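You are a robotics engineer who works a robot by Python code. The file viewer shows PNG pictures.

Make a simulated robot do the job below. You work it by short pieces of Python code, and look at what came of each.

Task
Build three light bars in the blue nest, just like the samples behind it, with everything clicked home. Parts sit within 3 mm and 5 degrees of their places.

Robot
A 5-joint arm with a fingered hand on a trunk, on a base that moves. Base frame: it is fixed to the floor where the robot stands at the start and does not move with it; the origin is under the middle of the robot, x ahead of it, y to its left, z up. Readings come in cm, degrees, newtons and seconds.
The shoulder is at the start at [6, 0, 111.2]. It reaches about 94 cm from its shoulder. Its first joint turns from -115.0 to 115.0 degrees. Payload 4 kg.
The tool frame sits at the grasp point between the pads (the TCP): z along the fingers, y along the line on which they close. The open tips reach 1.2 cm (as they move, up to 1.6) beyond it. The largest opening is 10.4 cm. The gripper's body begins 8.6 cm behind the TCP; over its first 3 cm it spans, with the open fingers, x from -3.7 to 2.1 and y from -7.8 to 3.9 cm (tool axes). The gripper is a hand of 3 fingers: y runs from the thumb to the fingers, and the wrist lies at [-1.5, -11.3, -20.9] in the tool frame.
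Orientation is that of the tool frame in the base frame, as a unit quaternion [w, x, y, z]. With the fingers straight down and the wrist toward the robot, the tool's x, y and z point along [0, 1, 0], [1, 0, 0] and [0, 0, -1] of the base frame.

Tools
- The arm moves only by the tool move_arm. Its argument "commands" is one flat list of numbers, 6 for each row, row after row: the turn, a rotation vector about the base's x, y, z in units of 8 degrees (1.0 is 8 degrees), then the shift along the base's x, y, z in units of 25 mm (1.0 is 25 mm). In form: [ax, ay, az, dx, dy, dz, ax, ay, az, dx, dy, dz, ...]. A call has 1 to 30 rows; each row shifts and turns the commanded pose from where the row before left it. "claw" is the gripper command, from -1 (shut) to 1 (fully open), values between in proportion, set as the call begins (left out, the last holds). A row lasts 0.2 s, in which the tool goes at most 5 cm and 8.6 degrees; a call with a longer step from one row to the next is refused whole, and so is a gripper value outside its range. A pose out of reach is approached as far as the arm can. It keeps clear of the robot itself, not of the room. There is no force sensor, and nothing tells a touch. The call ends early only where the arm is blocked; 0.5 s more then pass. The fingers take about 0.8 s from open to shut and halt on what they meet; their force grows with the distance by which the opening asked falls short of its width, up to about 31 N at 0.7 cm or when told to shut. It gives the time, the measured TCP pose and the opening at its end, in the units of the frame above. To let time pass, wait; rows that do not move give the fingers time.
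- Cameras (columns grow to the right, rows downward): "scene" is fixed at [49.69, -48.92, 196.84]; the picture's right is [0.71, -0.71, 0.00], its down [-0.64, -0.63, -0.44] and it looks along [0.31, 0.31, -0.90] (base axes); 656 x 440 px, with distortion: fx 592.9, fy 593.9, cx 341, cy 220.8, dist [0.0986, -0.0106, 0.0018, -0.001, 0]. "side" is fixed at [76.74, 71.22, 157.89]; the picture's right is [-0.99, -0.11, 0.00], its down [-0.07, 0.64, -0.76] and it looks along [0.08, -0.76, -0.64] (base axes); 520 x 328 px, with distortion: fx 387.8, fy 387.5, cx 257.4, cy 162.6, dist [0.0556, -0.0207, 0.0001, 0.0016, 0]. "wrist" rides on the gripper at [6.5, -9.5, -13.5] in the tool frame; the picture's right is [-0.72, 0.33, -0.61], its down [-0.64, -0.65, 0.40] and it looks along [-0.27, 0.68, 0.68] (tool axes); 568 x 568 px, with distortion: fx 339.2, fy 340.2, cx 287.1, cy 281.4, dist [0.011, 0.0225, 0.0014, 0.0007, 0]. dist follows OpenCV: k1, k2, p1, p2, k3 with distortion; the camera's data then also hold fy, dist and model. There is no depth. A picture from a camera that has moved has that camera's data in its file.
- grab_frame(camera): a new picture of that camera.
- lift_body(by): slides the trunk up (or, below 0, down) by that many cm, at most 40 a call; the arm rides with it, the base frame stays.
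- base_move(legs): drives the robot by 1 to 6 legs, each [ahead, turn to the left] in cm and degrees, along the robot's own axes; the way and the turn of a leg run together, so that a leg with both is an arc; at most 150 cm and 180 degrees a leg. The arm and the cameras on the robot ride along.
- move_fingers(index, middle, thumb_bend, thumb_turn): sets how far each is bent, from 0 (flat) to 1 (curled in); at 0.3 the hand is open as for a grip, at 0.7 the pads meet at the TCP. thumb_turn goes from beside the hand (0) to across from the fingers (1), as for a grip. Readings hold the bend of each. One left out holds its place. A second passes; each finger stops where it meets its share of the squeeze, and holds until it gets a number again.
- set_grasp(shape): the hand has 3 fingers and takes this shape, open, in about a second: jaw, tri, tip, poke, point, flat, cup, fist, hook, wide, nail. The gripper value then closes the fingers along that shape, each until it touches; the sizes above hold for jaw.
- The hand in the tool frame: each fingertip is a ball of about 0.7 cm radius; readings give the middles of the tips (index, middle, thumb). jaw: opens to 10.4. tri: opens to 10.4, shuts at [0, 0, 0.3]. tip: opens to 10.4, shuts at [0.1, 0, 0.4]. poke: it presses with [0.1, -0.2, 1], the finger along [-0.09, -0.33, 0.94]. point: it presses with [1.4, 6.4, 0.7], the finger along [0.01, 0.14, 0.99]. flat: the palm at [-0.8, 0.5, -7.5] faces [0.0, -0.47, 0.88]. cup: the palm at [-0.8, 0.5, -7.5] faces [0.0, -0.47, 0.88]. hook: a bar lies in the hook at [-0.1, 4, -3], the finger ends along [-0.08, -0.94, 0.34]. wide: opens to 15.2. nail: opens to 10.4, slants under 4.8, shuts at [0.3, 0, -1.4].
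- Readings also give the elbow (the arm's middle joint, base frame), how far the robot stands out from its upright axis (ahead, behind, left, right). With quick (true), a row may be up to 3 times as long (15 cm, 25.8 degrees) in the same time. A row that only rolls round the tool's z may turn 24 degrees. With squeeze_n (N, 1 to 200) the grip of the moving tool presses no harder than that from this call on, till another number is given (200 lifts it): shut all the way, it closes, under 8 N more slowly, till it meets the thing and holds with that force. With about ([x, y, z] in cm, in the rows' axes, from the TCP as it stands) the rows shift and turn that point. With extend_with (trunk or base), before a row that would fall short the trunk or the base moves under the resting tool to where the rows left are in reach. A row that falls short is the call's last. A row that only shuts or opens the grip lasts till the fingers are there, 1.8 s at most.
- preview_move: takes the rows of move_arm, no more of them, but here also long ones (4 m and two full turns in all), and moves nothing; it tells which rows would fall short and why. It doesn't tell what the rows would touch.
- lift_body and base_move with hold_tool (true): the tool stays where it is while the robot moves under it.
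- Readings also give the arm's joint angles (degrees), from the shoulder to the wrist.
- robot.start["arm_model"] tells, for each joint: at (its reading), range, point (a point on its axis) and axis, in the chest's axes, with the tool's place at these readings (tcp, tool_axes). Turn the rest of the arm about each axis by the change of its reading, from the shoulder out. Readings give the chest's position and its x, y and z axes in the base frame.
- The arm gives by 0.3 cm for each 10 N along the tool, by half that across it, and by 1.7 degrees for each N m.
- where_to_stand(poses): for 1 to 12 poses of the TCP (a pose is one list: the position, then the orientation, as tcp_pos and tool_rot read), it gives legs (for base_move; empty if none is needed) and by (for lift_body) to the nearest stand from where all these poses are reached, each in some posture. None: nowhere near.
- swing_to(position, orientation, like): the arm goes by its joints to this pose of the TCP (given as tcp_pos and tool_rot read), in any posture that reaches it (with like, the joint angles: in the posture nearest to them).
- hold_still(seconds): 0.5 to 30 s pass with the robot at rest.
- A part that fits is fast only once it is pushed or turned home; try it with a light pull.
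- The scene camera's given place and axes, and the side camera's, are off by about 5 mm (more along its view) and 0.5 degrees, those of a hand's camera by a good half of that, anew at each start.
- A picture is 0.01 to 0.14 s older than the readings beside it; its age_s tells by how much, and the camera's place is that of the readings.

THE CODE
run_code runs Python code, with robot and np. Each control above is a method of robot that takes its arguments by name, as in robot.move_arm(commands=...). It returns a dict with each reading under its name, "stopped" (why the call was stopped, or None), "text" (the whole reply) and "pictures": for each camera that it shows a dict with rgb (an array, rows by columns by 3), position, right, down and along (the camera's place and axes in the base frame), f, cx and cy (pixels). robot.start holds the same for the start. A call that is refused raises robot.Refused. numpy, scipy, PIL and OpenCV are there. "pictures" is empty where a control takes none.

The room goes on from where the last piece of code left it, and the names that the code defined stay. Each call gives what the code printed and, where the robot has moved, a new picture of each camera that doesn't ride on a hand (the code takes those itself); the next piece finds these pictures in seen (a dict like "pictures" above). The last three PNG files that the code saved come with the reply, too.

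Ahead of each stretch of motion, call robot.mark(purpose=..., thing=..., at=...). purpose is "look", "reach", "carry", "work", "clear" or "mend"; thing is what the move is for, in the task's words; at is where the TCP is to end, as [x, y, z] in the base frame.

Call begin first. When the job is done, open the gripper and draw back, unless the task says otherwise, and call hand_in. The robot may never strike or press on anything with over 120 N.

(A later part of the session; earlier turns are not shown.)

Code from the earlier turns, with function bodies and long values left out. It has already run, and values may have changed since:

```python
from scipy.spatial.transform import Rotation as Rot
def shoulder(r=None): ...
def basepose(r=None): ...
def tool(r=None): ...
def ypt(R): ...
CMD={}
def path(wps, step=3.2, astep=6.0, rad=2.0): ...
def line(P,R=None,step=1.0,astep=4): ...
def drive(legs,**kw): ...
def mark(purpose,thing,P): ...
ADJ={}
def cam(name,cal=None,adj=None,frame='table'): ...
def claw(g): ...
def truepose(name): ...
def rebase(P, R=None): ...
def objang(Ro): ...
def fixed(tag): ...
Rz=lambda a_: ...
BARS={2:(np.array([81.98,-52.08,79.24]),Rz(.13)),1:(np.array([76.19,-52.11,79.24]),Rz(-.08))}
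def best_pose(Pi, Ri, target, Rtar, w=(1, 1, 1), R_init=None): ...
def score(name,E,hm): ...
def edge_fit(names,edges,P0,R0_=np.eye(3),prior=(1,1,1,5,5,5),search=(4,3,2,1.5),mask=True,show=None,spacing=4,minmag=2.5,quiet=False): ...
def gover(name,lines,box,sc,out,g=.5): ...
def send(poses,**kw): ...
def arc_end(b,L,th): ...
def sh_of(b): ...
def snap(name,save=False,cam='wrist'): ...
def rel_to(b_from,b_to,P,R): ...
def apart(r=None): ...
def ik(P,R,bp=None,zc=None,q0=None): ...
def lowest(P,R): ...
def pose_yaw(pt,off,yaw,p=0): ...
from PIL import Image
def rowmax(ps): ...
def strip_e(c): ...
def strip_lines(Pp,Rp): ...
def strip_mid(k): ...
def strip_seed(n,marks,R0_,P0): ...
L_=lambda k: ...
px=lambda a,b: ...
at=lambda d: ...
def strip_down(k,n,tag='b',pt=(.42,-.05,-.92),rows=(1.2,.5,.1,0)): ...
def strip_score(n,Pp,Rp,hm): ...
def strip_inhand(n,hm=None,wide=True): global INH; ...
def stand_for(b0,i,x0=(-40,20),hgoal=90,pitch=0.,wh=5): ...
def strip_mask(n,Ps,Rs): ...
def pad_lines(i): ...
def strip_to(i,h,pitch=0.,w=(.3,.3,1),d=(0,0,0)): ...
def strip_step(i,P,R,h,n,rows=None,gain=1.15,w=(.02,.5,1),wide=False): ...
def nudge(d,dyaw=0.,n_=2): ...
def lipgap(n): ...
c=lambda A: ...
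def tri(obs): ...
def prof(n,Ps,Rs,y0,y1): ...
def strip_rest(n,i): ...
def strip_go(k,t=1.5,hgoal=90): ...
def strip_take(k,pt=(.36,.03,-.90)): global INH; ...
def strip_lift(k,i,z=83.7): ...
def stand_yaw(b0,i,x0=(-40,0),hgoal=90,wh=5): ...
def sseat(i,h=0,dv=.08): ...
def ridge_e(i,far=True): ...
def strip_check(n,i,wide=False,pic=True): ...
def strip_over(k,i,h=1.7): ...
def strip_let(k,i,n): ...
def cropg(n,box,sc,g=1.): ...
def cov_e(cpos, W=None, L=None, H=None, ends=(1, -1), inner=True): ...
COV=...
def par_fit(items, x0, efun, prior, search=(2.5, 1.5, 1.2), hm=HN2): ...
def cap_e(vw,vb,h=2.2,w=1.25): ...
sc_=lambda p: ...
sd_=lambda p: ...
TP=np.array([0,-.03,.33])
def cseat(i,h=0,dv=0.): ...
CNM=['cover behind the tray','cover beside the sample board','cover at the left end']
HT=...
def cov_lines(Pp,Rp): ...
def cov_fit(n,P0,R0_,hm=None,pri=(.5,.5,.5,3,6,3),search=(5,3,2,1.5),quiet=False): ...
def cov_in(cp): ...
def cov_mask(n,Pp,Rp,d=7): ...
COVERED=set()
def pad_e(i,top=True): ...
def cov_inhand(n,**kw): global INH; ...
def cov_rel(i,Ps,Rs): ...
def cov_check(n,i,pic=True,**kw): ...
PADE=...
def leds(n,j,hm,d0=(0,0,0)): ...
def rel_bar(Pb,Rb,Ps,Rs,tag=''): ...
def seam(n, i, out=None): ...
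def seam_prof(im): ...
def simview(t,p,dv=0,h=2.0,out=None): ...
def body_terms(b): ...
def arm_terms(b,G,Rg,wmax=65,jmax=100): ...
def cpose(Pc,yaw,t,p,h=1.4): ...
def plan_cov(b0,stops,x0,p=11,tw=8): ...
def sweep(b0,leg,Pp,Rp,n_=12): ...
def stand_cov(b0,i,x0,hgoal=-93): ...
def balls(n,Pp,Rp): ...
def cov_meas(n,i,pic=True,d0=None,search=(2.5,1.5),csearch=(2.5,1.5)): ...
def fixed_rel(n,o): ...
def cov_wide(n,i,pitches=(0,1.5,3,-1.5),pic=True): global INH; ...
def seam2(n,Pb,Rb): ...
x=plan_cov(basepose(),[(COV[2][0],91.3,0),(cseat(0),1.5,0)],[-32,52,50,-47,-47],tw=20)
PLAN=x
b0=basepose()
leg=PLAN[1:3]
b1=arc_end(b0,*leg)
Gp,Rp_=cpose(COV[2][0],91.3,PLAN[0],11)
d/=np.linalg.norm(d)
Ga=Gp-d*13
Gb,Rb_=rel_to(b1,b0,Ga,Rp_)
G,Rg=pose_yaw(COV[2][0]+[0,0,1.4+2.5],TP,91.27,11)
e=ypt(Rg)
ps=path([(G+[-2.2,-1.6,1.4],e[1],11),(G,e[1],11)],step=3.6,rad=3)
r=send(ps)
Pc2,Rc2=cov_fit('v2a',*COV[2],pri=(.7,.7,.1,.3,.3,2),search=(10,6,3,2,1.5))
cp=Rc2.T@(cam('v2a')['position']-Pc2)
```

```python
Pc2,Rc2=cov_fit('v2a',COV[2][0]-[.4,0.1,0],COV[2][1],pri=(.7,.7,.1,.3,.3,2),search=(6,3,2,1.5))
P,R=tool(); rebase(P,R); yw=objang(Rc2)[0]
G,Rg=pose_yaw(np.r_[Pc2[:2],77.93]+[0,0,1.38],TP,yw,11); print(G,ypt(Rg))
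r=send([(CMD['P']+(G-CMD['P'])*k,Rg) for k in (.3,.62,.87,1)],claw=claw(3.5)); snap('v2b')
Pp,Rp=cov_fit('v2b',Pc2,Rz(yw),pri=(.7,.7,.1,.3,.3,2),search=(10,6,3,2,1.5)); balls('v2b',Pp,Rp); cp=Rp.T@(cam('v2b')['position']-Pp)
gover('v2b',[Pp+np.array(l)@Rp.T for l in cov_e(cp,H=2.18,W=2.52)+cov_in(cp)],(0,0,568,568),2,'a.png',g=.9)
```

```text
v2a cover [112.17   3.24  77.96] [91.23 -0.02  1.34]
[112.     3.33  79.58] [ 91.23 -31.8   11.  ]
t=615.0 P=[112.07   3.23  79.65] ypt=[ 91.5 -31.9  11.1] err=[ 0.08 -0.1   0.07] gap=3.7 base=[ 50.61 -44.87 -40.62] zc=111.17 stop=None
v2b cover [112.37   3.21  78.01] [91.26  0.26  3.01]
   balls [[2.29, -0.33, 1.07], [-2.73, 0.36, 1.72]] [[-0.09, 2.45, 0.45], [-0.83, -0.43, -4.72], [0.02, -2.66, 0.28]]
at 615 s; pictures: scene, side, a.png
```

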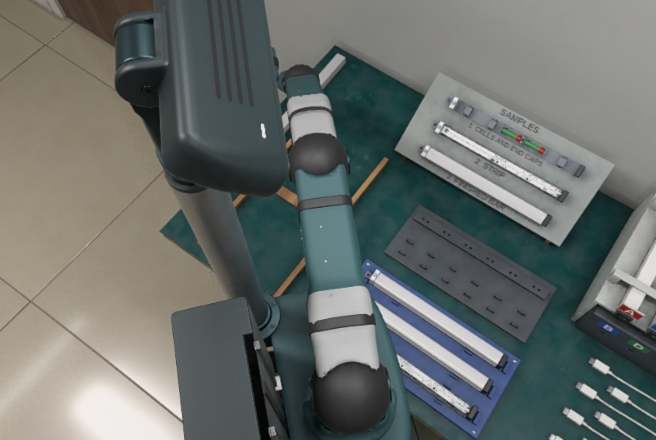

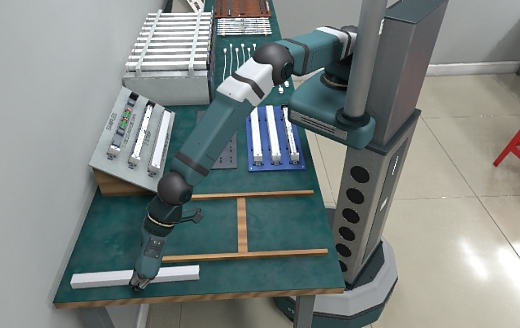

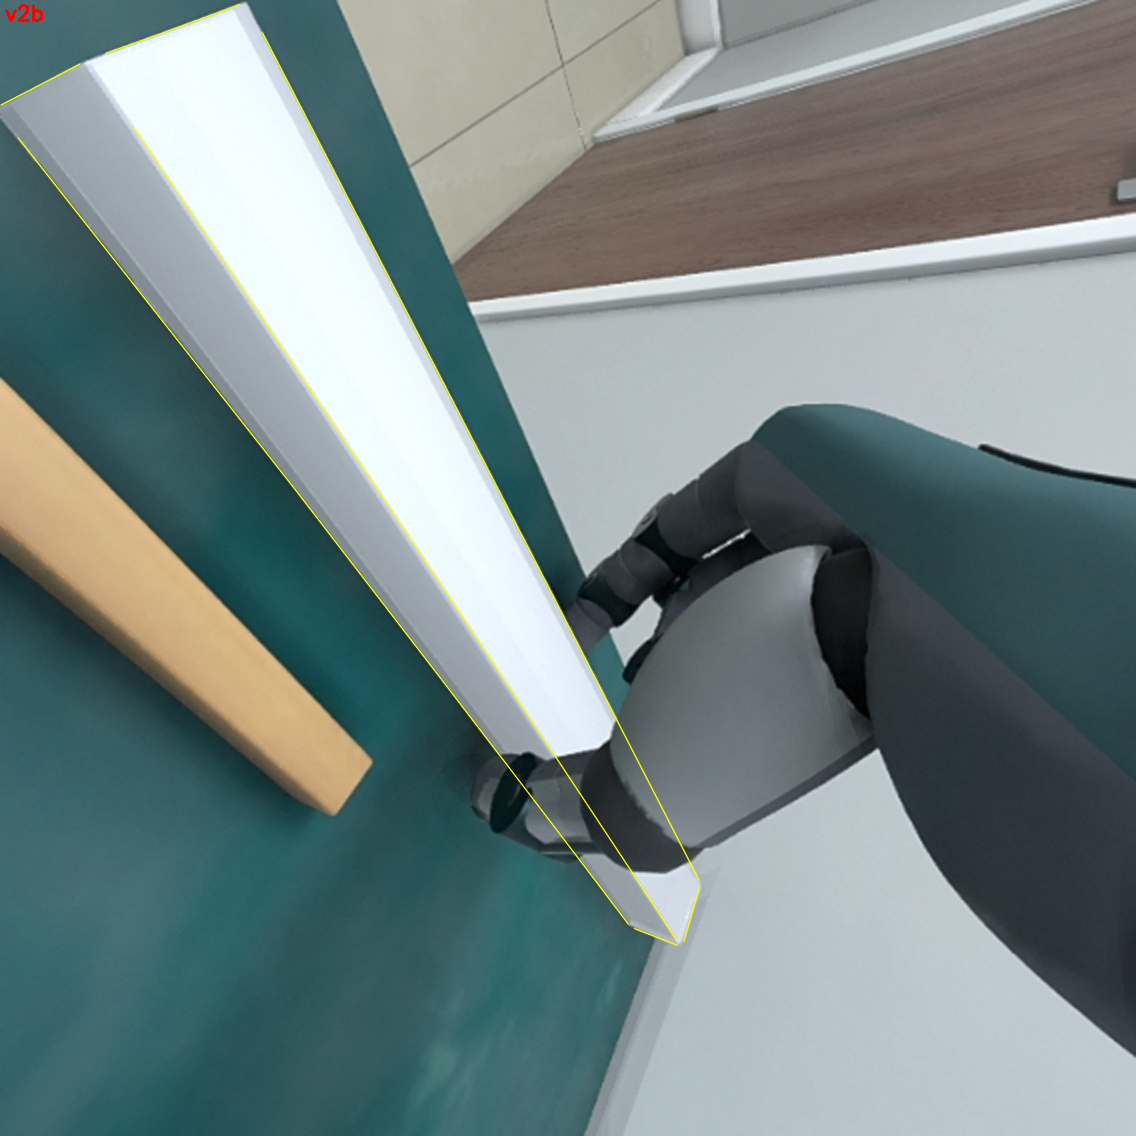

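```python
r=send([(CMD['P']+[0,.05,-.03],CMD['R'])]*2,claw=-1,squeeze_n=10); snap('v2g'); P,R=truepose('v2g'); Pp,Rp=cov_fit('v2g',Pp,Rp); INH=(R.T@(Pp-P),R.T@Rp); balls('v2g',Pp,Rp); print(apart())
if 3.3<apart()<4.1:
    mark('carry',CNM[2],cseat(0)+[0,0,1.6]); P0=CMD['P']; e0=ypt(CMD['R']); d=(P0-shoulder())*[1,1,0]; d/=np.linalg.norm(d); G=P0-d*23; G[2]=85.4
    ps=[(P0+[-.05,0,.5],CMD['R'])]+path([(P0+[-.7,-.4,2.4],e0[1],e0[2]),(P0-d*6+[0,0,5.6],e0[1],e0[2]),(G,e0[1],e0[2])],step=3.8,rad=2.5); print(G,rowmax(ps),[p[0].round(1).tolist() for p in ps[:4]])
    r=send(ps); snap('v2h'); Pp,Rp=cov_inhand('v2h',search=(14,10,6,3,2,1.5)); balls('v2h',Pp,Rp); cp=Rp.T@(cam('v2h')['position']-Pp)
    gover('v2h',[Pp+np.array(l)@Rp.T for l in cov_e(cp,H=2.18,W=2.52)+cov_in(cp)],(0,0,568,568),2,'a.png',g=.9)
    ROLL0=1.8; leg=stand_cov(basepose(),0,(-45,-52)); sweep(basepose(),leg,Pp,Rp,6)
```

```text
t=616.7 P=[112.08   3.22  79.69] ypt=[ 91.5 -32.1  11. ] err=[ 0.08 -0.16  0.14] gap=2.29 base=[ 50.63 -44.9  -40.62] zc=111.18 stop=None
v2g cover [112.38   3.26  78.08] [91.32  0.18  3.48]
   balls [[1.7, -0.11, 1.12], [-1.97, 0.31, 1.58]] [[0.05, 1.9, 0.37], [-0.82, -0.44, -5.36], [0.05, -1.82, 0.28]]
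3.7199999999999998
[ 95.06 -12.18  85.4 ] (np.float64(0.13), np.float64(3.63)) [[111.9, 3.4, 80.1], [111.4, 3.0, 81.4], [109.3, 1.0, 83.6], [106.9, -1.3, 85.0]]
t=619.2 P=[ 95.18 -12.36  85.28] ypt=[ 91.6 -32.1  10.7] err=[ 0.12 -0.18 -0.12] gap=2.27 base=[ 50.64 -44.89 -40.62] zc=111.17 stop=None
v2h cover [ 95.38 -12.3   83.61] [89.77  0.27  4.  ]
  in tool [0.76 0.34 1.55] rel [ 4.66 32.15 -7.52] apart 3.68
   balls [[1.67, -0.08, 1.23], [-1.97, 0.3, 1.62]] [[0.05, 1.9, 0.37], [-0.82, -0.21, -5.84], [0.12, -1.78, 0.24]]
leg [-39.86 -52.38] to [ 35.48  -9.52 -93.  ] cost 4.5468545470041394e-26 tool [  0.42 -32.45   8.09] (np.float64(37.11079289101714), np.float64(-49.23391472501811))
  0.00 [ 95.4 -12.3  83.6] 90.0 board 9.4 umax 109.8
  0.17 [ 95.1 -14.8  83.6] 81.0 board 5.0 umax 109.5
  0.33 [ 94.5 -17.2  83.6] 72.0 board 3.0 umax 108.6
  0.50 [ 93.5 -19.5  83.6] 64.0 board 3.9 umax 106.9
  0.67 [ 92.1 -21.6  83.6] 55.0 board 6.1 umax 104.7
  0.83 [ 90.5 -23.5  83.6] 46.0 board 9.0 umax 101.8
  1.00 [ 88.6 -25.1  83.6] 37.0 board 12.4 umax 98.4
at 619 s; pictures: scene, side, a.png
```

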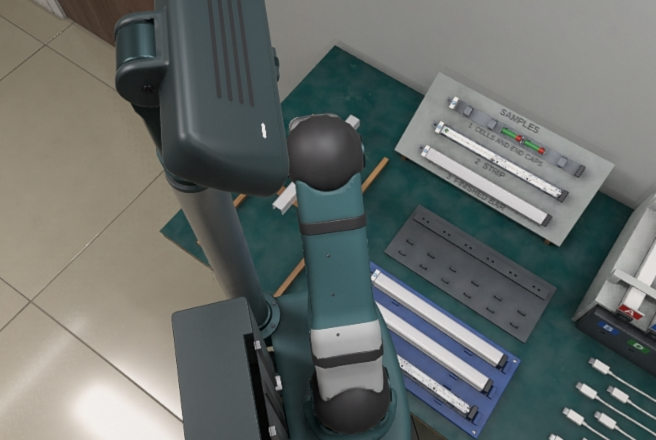

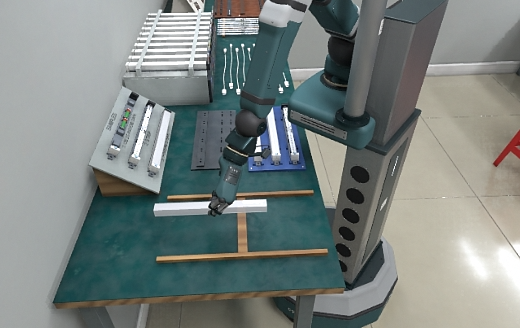

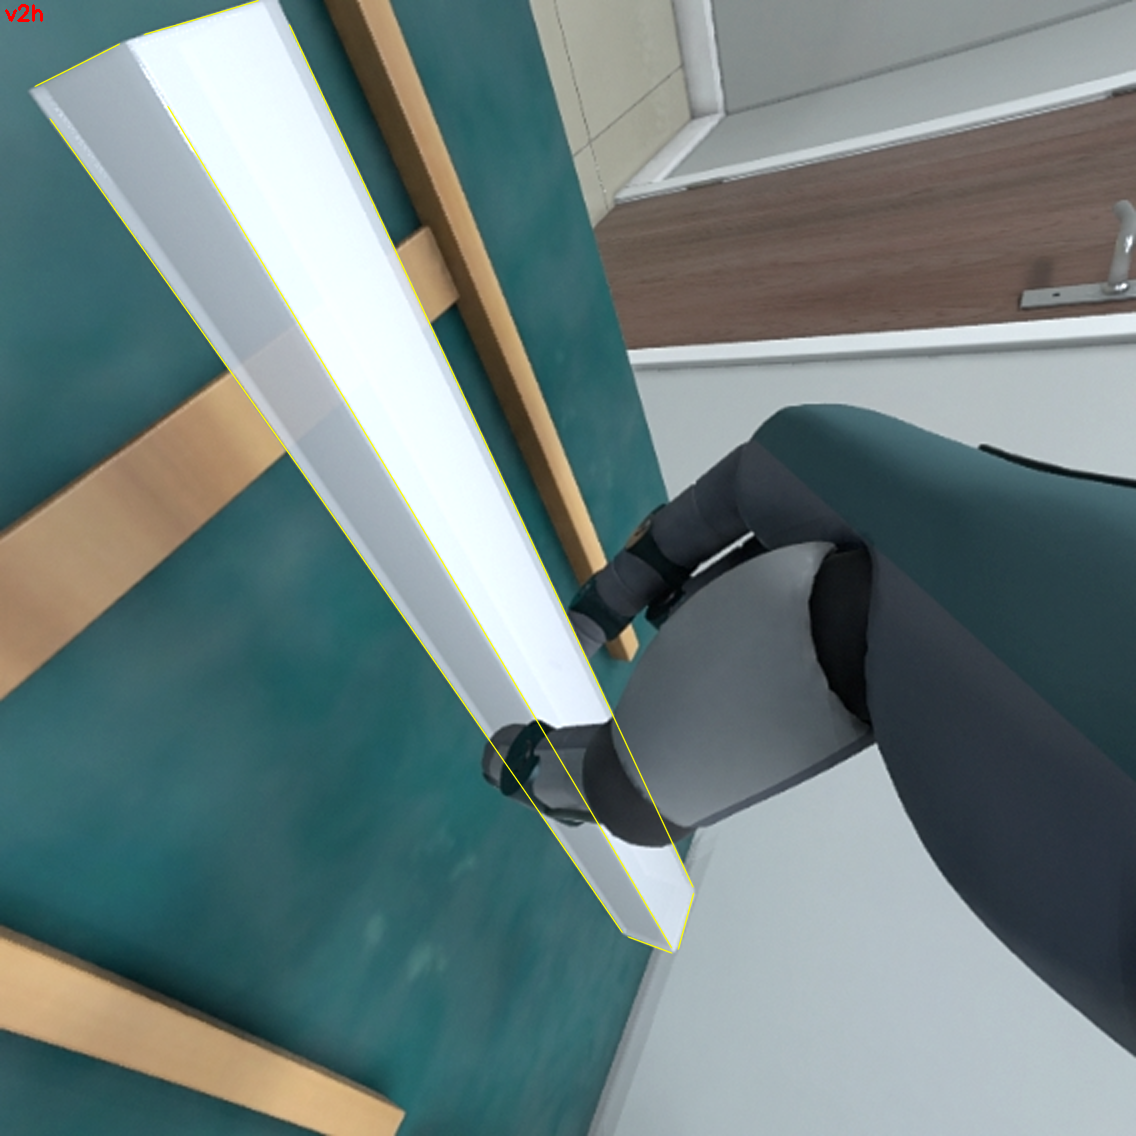

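```python
r=drive([leg]); snap('v2k'); Pp,Rp=cov_inhand('v2k',search=(10,6,3,2,1.5)); balls('v2k',Pp,Rp); INK=INH
Rtar=BARS[0][1]@Rot.from_euler('y',ROLL0,degrees=True).as_matrix()
G,Rg=best_pose(INH[0],INH[1],cseat(0,3.1,0),Rtar,w=(2,.5,5)); e=ypt(Rg); print(G,ik(G,Rg))
ps=path([([80,-41,85.6],e[1],e[2]+1),(G+[1.8,2,.7],e[1],e[2]),(G,e[1],e[2])],step=4.0,astep=6.5,rad=8); print(len(ps),rowmax(ps),ypt(ps[-1][1]))
print([round(float(min((p_+R_@(INH[0]+INH[1]@[0,y,0]))[2] for y in (-14.4,14.4))),1) for p_,R_ in ps]); Image.fromarray(cropg('v2k',(0,0,568,568),2)).save('a.png')
```

```text
t=621.9 P=[ 88.44 -26.52  85.33] ypt=[ 37.7 -32.1  10.7] err=[0. 0. 0.] gap=2.27 base=[ 36.08  -9.75 -94.5 ] zc=111.15 stop=None
v2k cover [ 88.76 -26.7   83.58] [35.81  0.41  2.7 ]
  in tool [0.74 0.36 1.55] rel [ 4.59 32.2  -8.81] apart 3.68
   balls [[1.69, -0.06, 1.18], [-1.95, 0.32, 1.66]] [[0.05, 1.9, 0.37], [-0.82, -0.21, -5.84], [0.12, -1.78, 0.24]]
left over [ 0.06 -1.    0.01] tool [  0.7  -32.42   8.47]
[ 70.33 -51.81  84.25] (array([-50.59,  35.25, 127.56, -24.94, -53.06]), np.float64(0.00013995675390511664))
9 (np.float64(4.69), np.float64(3.91)) [  0.7  -32.42   8.47]
[83.5, 83.6, 83.7, 83.7, 83.7, 83.6, 83.3, 82.9, 82.5]
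at 622 s; pictures: scene, side, a.png
```

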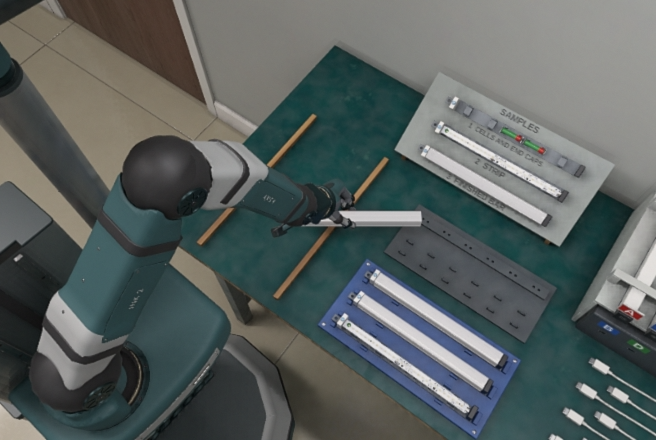

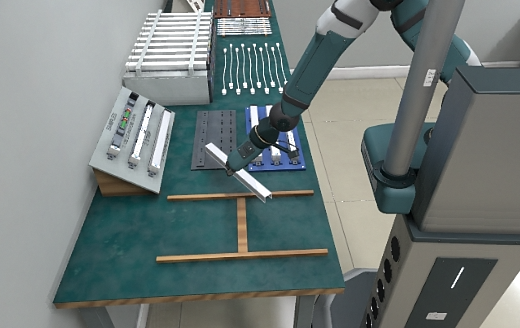

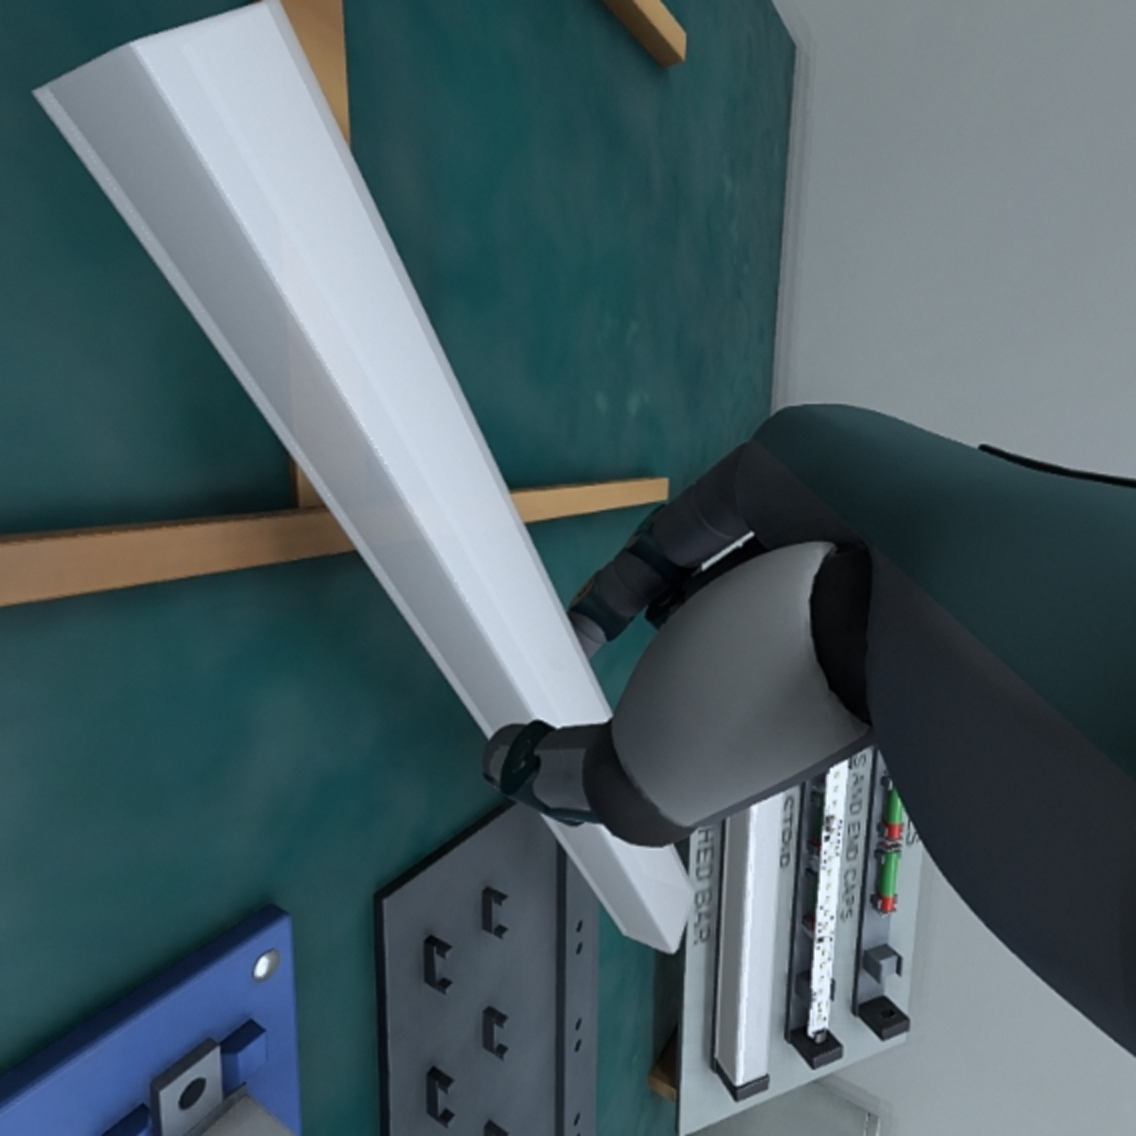

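```python
mark('carry',CNM[2],G-[0,0,3.1]); r=send(ps); snap('v2o'); n='v2o'; ADJ[n]=np.zeros(6); Ps,Rs=cov_inhand(n,search=(2.5,1.5)); hm=HT|cov_mask(n,Ps,Rs,3)
res=[]
for d0 in [(a,b,c_) for a in (-.25,0,.25) for b in (-.3,0,.3) for c_ in (0,)]:
    Pe,Re=edge_fit(n,PADE,BARS[0][0]+d0,BARS[0][1],prior=(.2,.3,.2,.3,.01,.3),mask=hm,spacing=1,search=(6,3,1.5),minmag=1.5,quiet=True); res.append((score(n,[Pe+np.array(l)@Re.T for l in PADE],hm),Pe-BARS[0][0])); print(d0,round(res[-1][0],2),res[-1][1].round(2),objang(Re).round(2))
o=cov_meas(n,0,d0=max(res,key=lambda x:x[0])[1]); fixed_rel(n,o)
```

```text
t=624.2 P=[ 70.57 -51.73  84.39] ypt=[  0.9 -32.2   8.6] err=[0.24 0.08 0.14] gap=2.26 base=[ 36.07  -9.76 -94.51] zc=111.15 stop=None
v2o cover [ 70.81 -52.    82.64] [-0.24  0.32  0.59]
  in tool [0.74 0.38 1.56] rel [ 4.12 32.36 -8.81] apart 3.68
(-0.25, -0.3, 0) 11.88 [ 0.44 -1.45 -1.55] [-0.34 -0.45 -0.  ]
(-0.25, 0, 0) 11.44 [ 0.3  -0.4  -1.21] [-1.04 -2.14 -0.02]
(-0.25, 0.3, 0) 10.97 [-0.04  0.21 -0.38] [-0.04  0.31  0.  ]
(0, -0.3, 0) 11.87 [ 0.13 -0.46 -0.34] [-0.05  0.35 -0.  ]
(0, 0, 0) 12.66 [-0.03  0.2   0.03] [-0.09  0.25  0.  ]
(0, 0.3, 0) 12.63 [-0.03  0.2   0.03] [-0.09  0.25  0.  ]
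(0.25, -0.3, 0) 11.99 [ 0.36 -0.25 -0.89] [ 0.33  1.27 -0.  ]
(0.25, 0, 0) 12.66 [-0.03  0.2   0.03] [-0.09  0.25  0.  ]
(0.25, 0.3, 0) 11.57 [ 0.24  0.29 -0.61] [ 0.23  1.04 -0.  ]
v2o cover [ 70.81 -52.    82.64] [-0.24  0.32  0.62]
  in tool [0.74 0.38 1.56] rel [ 4.12 32.36 -8.78] apart 3.68
fit [ 70.42 -51.83  79.45] angles [-0.09  0.25  0.  ] n 553 med 0.09 sd [0.01 0.01 0.01 0.08 0.01 0.03]
pads cover in bar: +11.5 [ 0.42 -0.15  3.21]  0 [ 0.39 -0.15  3.2 ]  -11 [ 0.36 -0.15  3.18] angles [-0.15  0.08  0.62]
as held before: cover in bar: +11.5 [ 0.31 -0.14  3.21]  0 [ 0.36 -0.14  3.21]  -11 [ 0.41 -0.14  3.21] angles [ 0.27 -0.02  0.85]
at 624 s; pictures: scene, side, a.png
```

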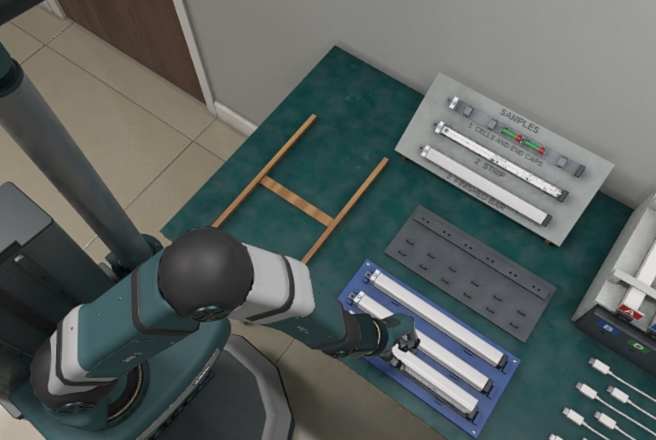

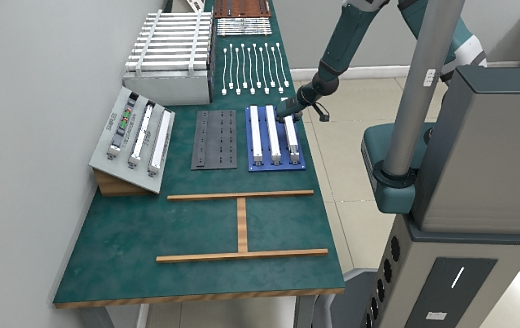

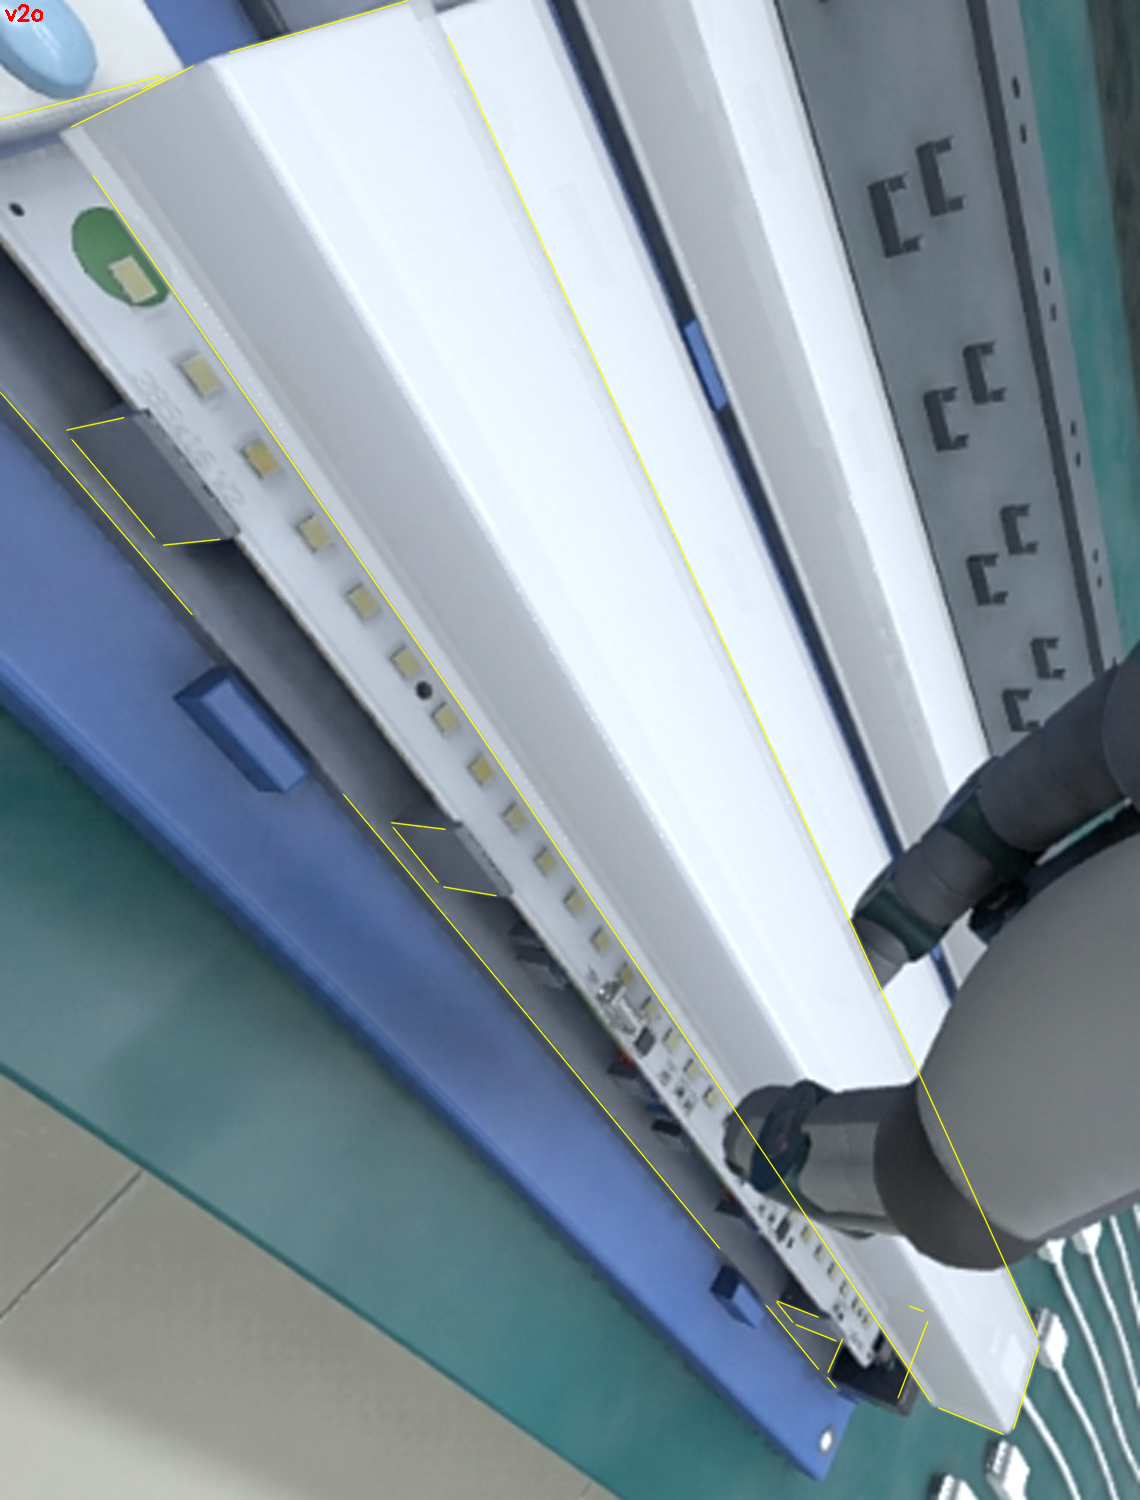

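```python
def nudge2(d,dyaw=0.,dpitch=0.,step=.4):
    Rc=CMD['R']@INH[1]; G,Rg=best_pose(INH[0],INH[1],CMD['P']+CMD['R']@INH[0]+np.array(d),Rz(dyaw)@Rot.from_euler('x',dpitch,degrees=True).as_matrix()@Rc,w=(2,.5,5),R_init=CMD['R']); return line(G,Rg,step=step)
r=send(nudge2([-.27,.12,-.6],.15)); snap('v2p'); o=cov_meas('v2p',0,search=(4,2.5,1.5),csearch=(4,2.5,1.5))
```

```text
left over [-0.02  0.27 -0.  ] tool [  1.02 -32.43   8.79]
t=625.0 P=[ 70.21 -51.72  83.86] ypt=[  0.9 -32.2   8.8] err=[ 0.14 -0.03  0.21] gap=2.26 base=[ 36.07  -9.76 -94.51] zc=111.15 stop=None
v2p cover [ 70.38 -51.96  81.97] [-0.44  0.15  1.12]
  in tool [0.77 0.41 1.6 ] rel [ 3.93 32.22 -8.41] apart 3.68
fit [ 70.37 -51.88  79.43] angles [-0.09  0.27  0.  ] n 562 med 0.09 sd [0.01 0.01 0.01 0.08 0.01 0.03]
pads cover in bar: +11.5 [ 0.08 -0.07  2.52]  0 [ 0.01 -0.07  2.54]  -11 [-0.06 -0.07  2.57] angles [-0.35 -0.12  1.12]
at 625 s; pictures: scene, side, a.png
```

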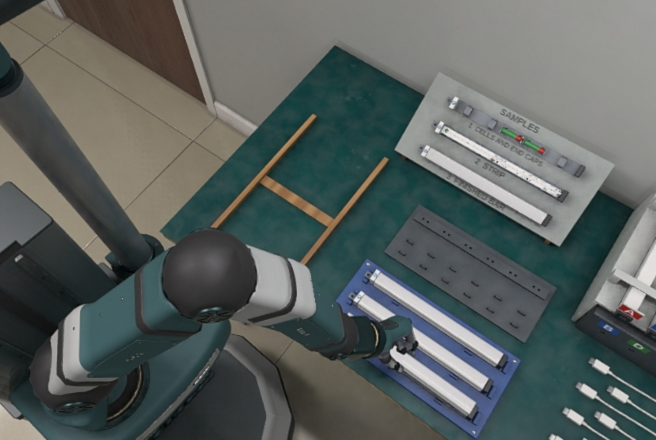

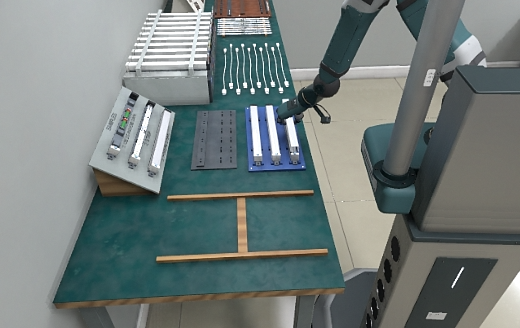

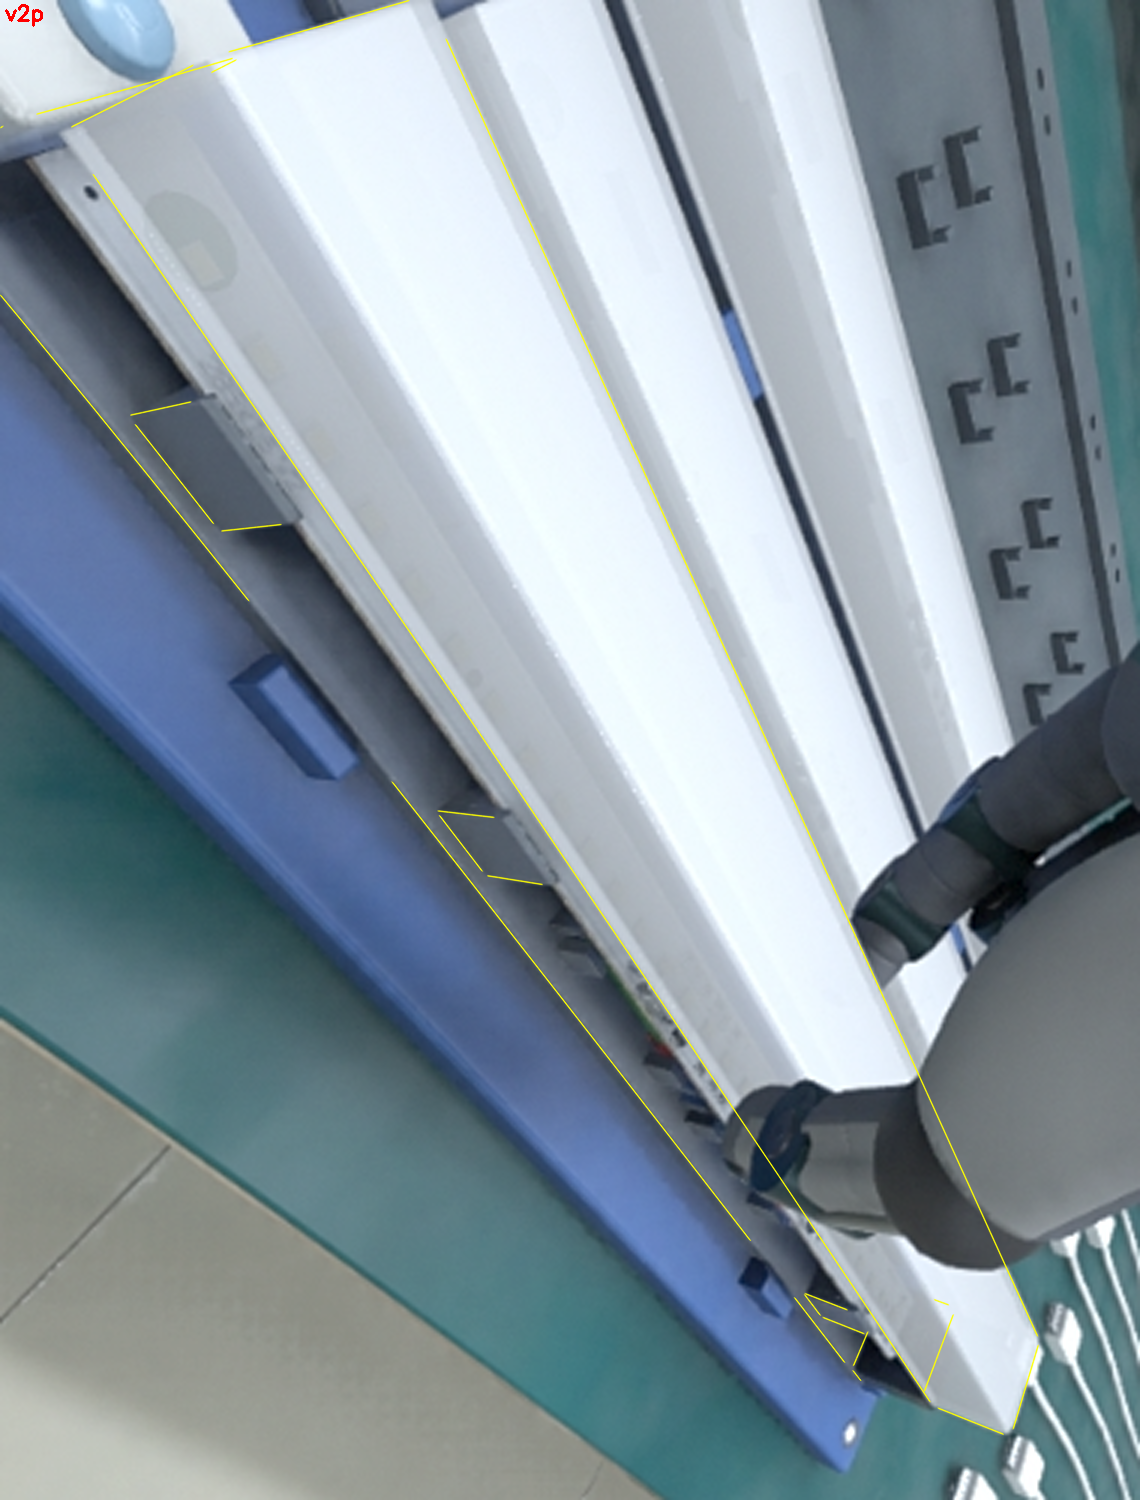

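```python
r=send(nudge2([.01,.04,-.55],.12,step=.3)); snap('v2q'); o=cov_meas('v2q',0,search=(4,2.5,1.5),csearch=(4,2.5,1.5))
```

```text
left over [-0.01  0.08 -0.  ] tool [  1.19 -32.43   8.89]
t=625.8 P=[ 70.18 -51.73  83.16] ypt=[  0.9 -32.2   8.8] err=[ 0.11 -0.08  0.06] gap=2.26 base=[ 36.07  -9.77 -94.51] zc=111.15 stop=None
v2q cover [ 70.14 -51.94  81.52] [0.35 2.04 2.9 ]
  in tool [0.69 0.15 1.46] rel [ 5.28 33.94 -7.39] apart 3.68
fit [ 70.38 -51.92  79.36] angles [-0.11  0.31  0.  ] n 564 med 0.08 sd [0.01 0.01 0.01 0.07 0.01 0.04]
pads cover in bar: +11.5 [-0.33 -0.02  2.5 ]  0 [-0.24 -0.01  2.16]  -11 [-0.15 -0.01  1.82] angles [0.46 1.73 2.9 ]
at 626 s; pictures: scene, side, a.png
```

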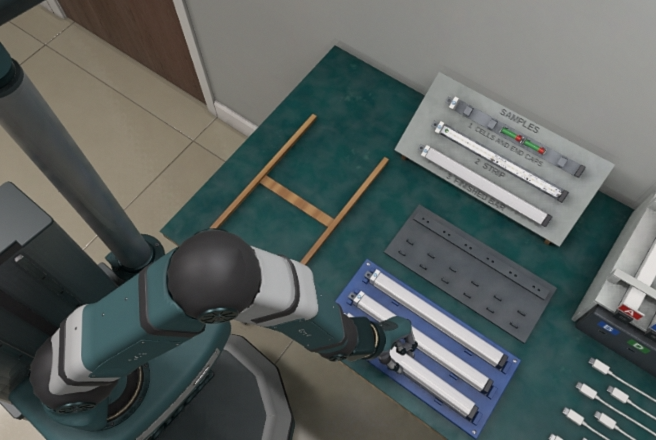

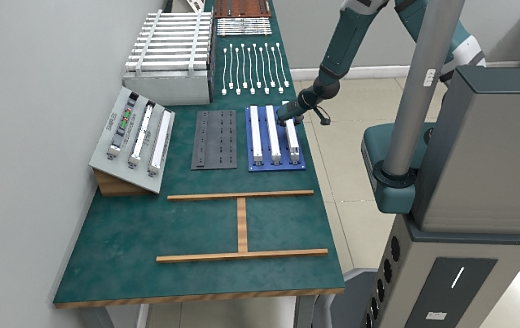

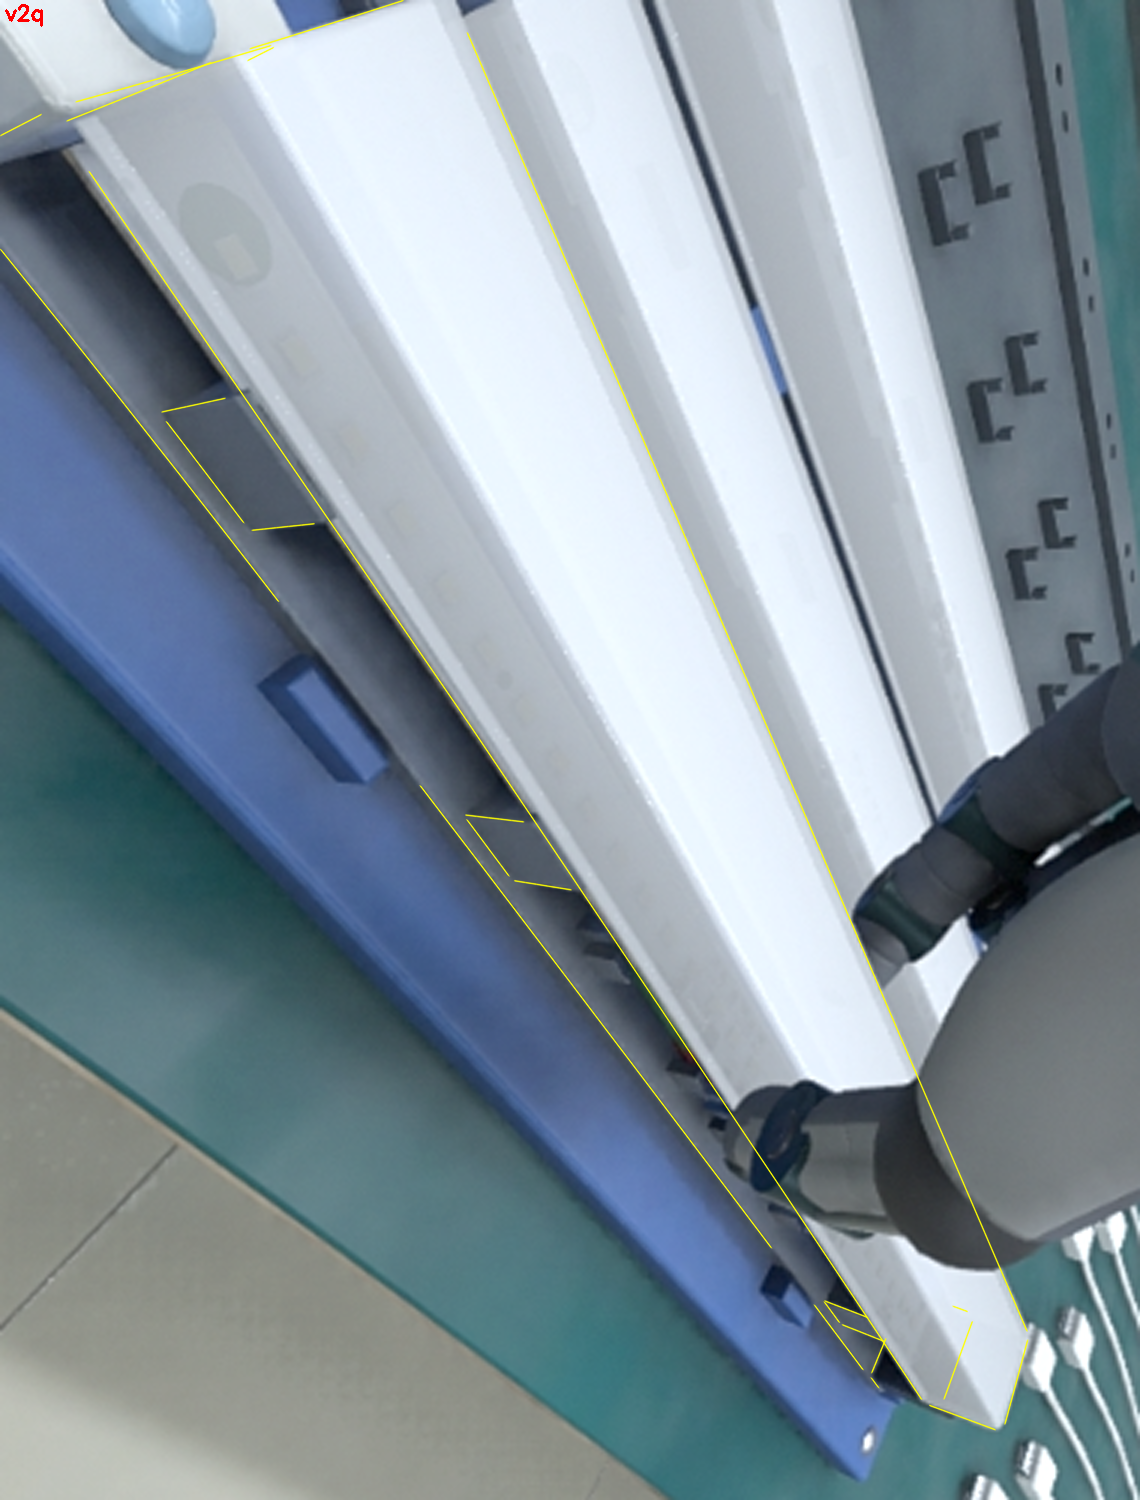

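```python
n='v2q'; Pe,Re=o[:2]; P,R=truepose('v2o'); ADJ['v2o']=np.zeros(6); Pq,Rq=cov_fit('v2o',P+R@INK[0],R@INK[1],search=(5,2.5,1.5)); INK=(R.T@(Pq-P),R.T@Rq); P,R=truepose(n)
for a in (.8,1.1,1.4):
    Ps,Rs=cov_fit(n,P+R@INK[0],R@INK[1]@Rot.from_euler('x',a,degrees=True).as_matrix(),search=(1.5,1.2),quiet=True); rel_bar(Pe,Re,Ps,Rs)
Image.fromarray(np.concatenate([cropg('v2p',(0,0,110,80),7,1.2),cropg('v2q',(0,0,110,80),7,1.2)],1)).save('b.png')
cp=Rs.T@(cam(n)['position']-Ps); gover(n,[Ps+np.array(l)@Rs.T for l in cov_e(cp,H=2.18,W=2.52)],(0,0,380,500),3,'a.png',g=.75)
```

```text
v2o cover [ 70.81 -52.    82.64] [-0.24  0.32  0.62]
 cover in bar: +11.5 [ 0.03 -0.02  2.17]  0 [-0.03 -0.02  1.98]  -11 [-0.09 -0.01  1.79] angles [-0.31  0.99  1.25]
 cover in bar: +11.5 [ 0.03 -0.02  2.17]  0 [-0.03 -0.02  1.98]  -11 [-0.09 -0.01  1.79] angles [-0.32  0.99  1.38]
 cover in bar: +11.5 [ 0.02 -0.03  2.18]  0 [-0.04 -0.03  1.98]  -11 [-0.1  -0.03  1.78] angles [-0.3   1.01  2.06]
at 626 s; pictures: b.png, a.png
```

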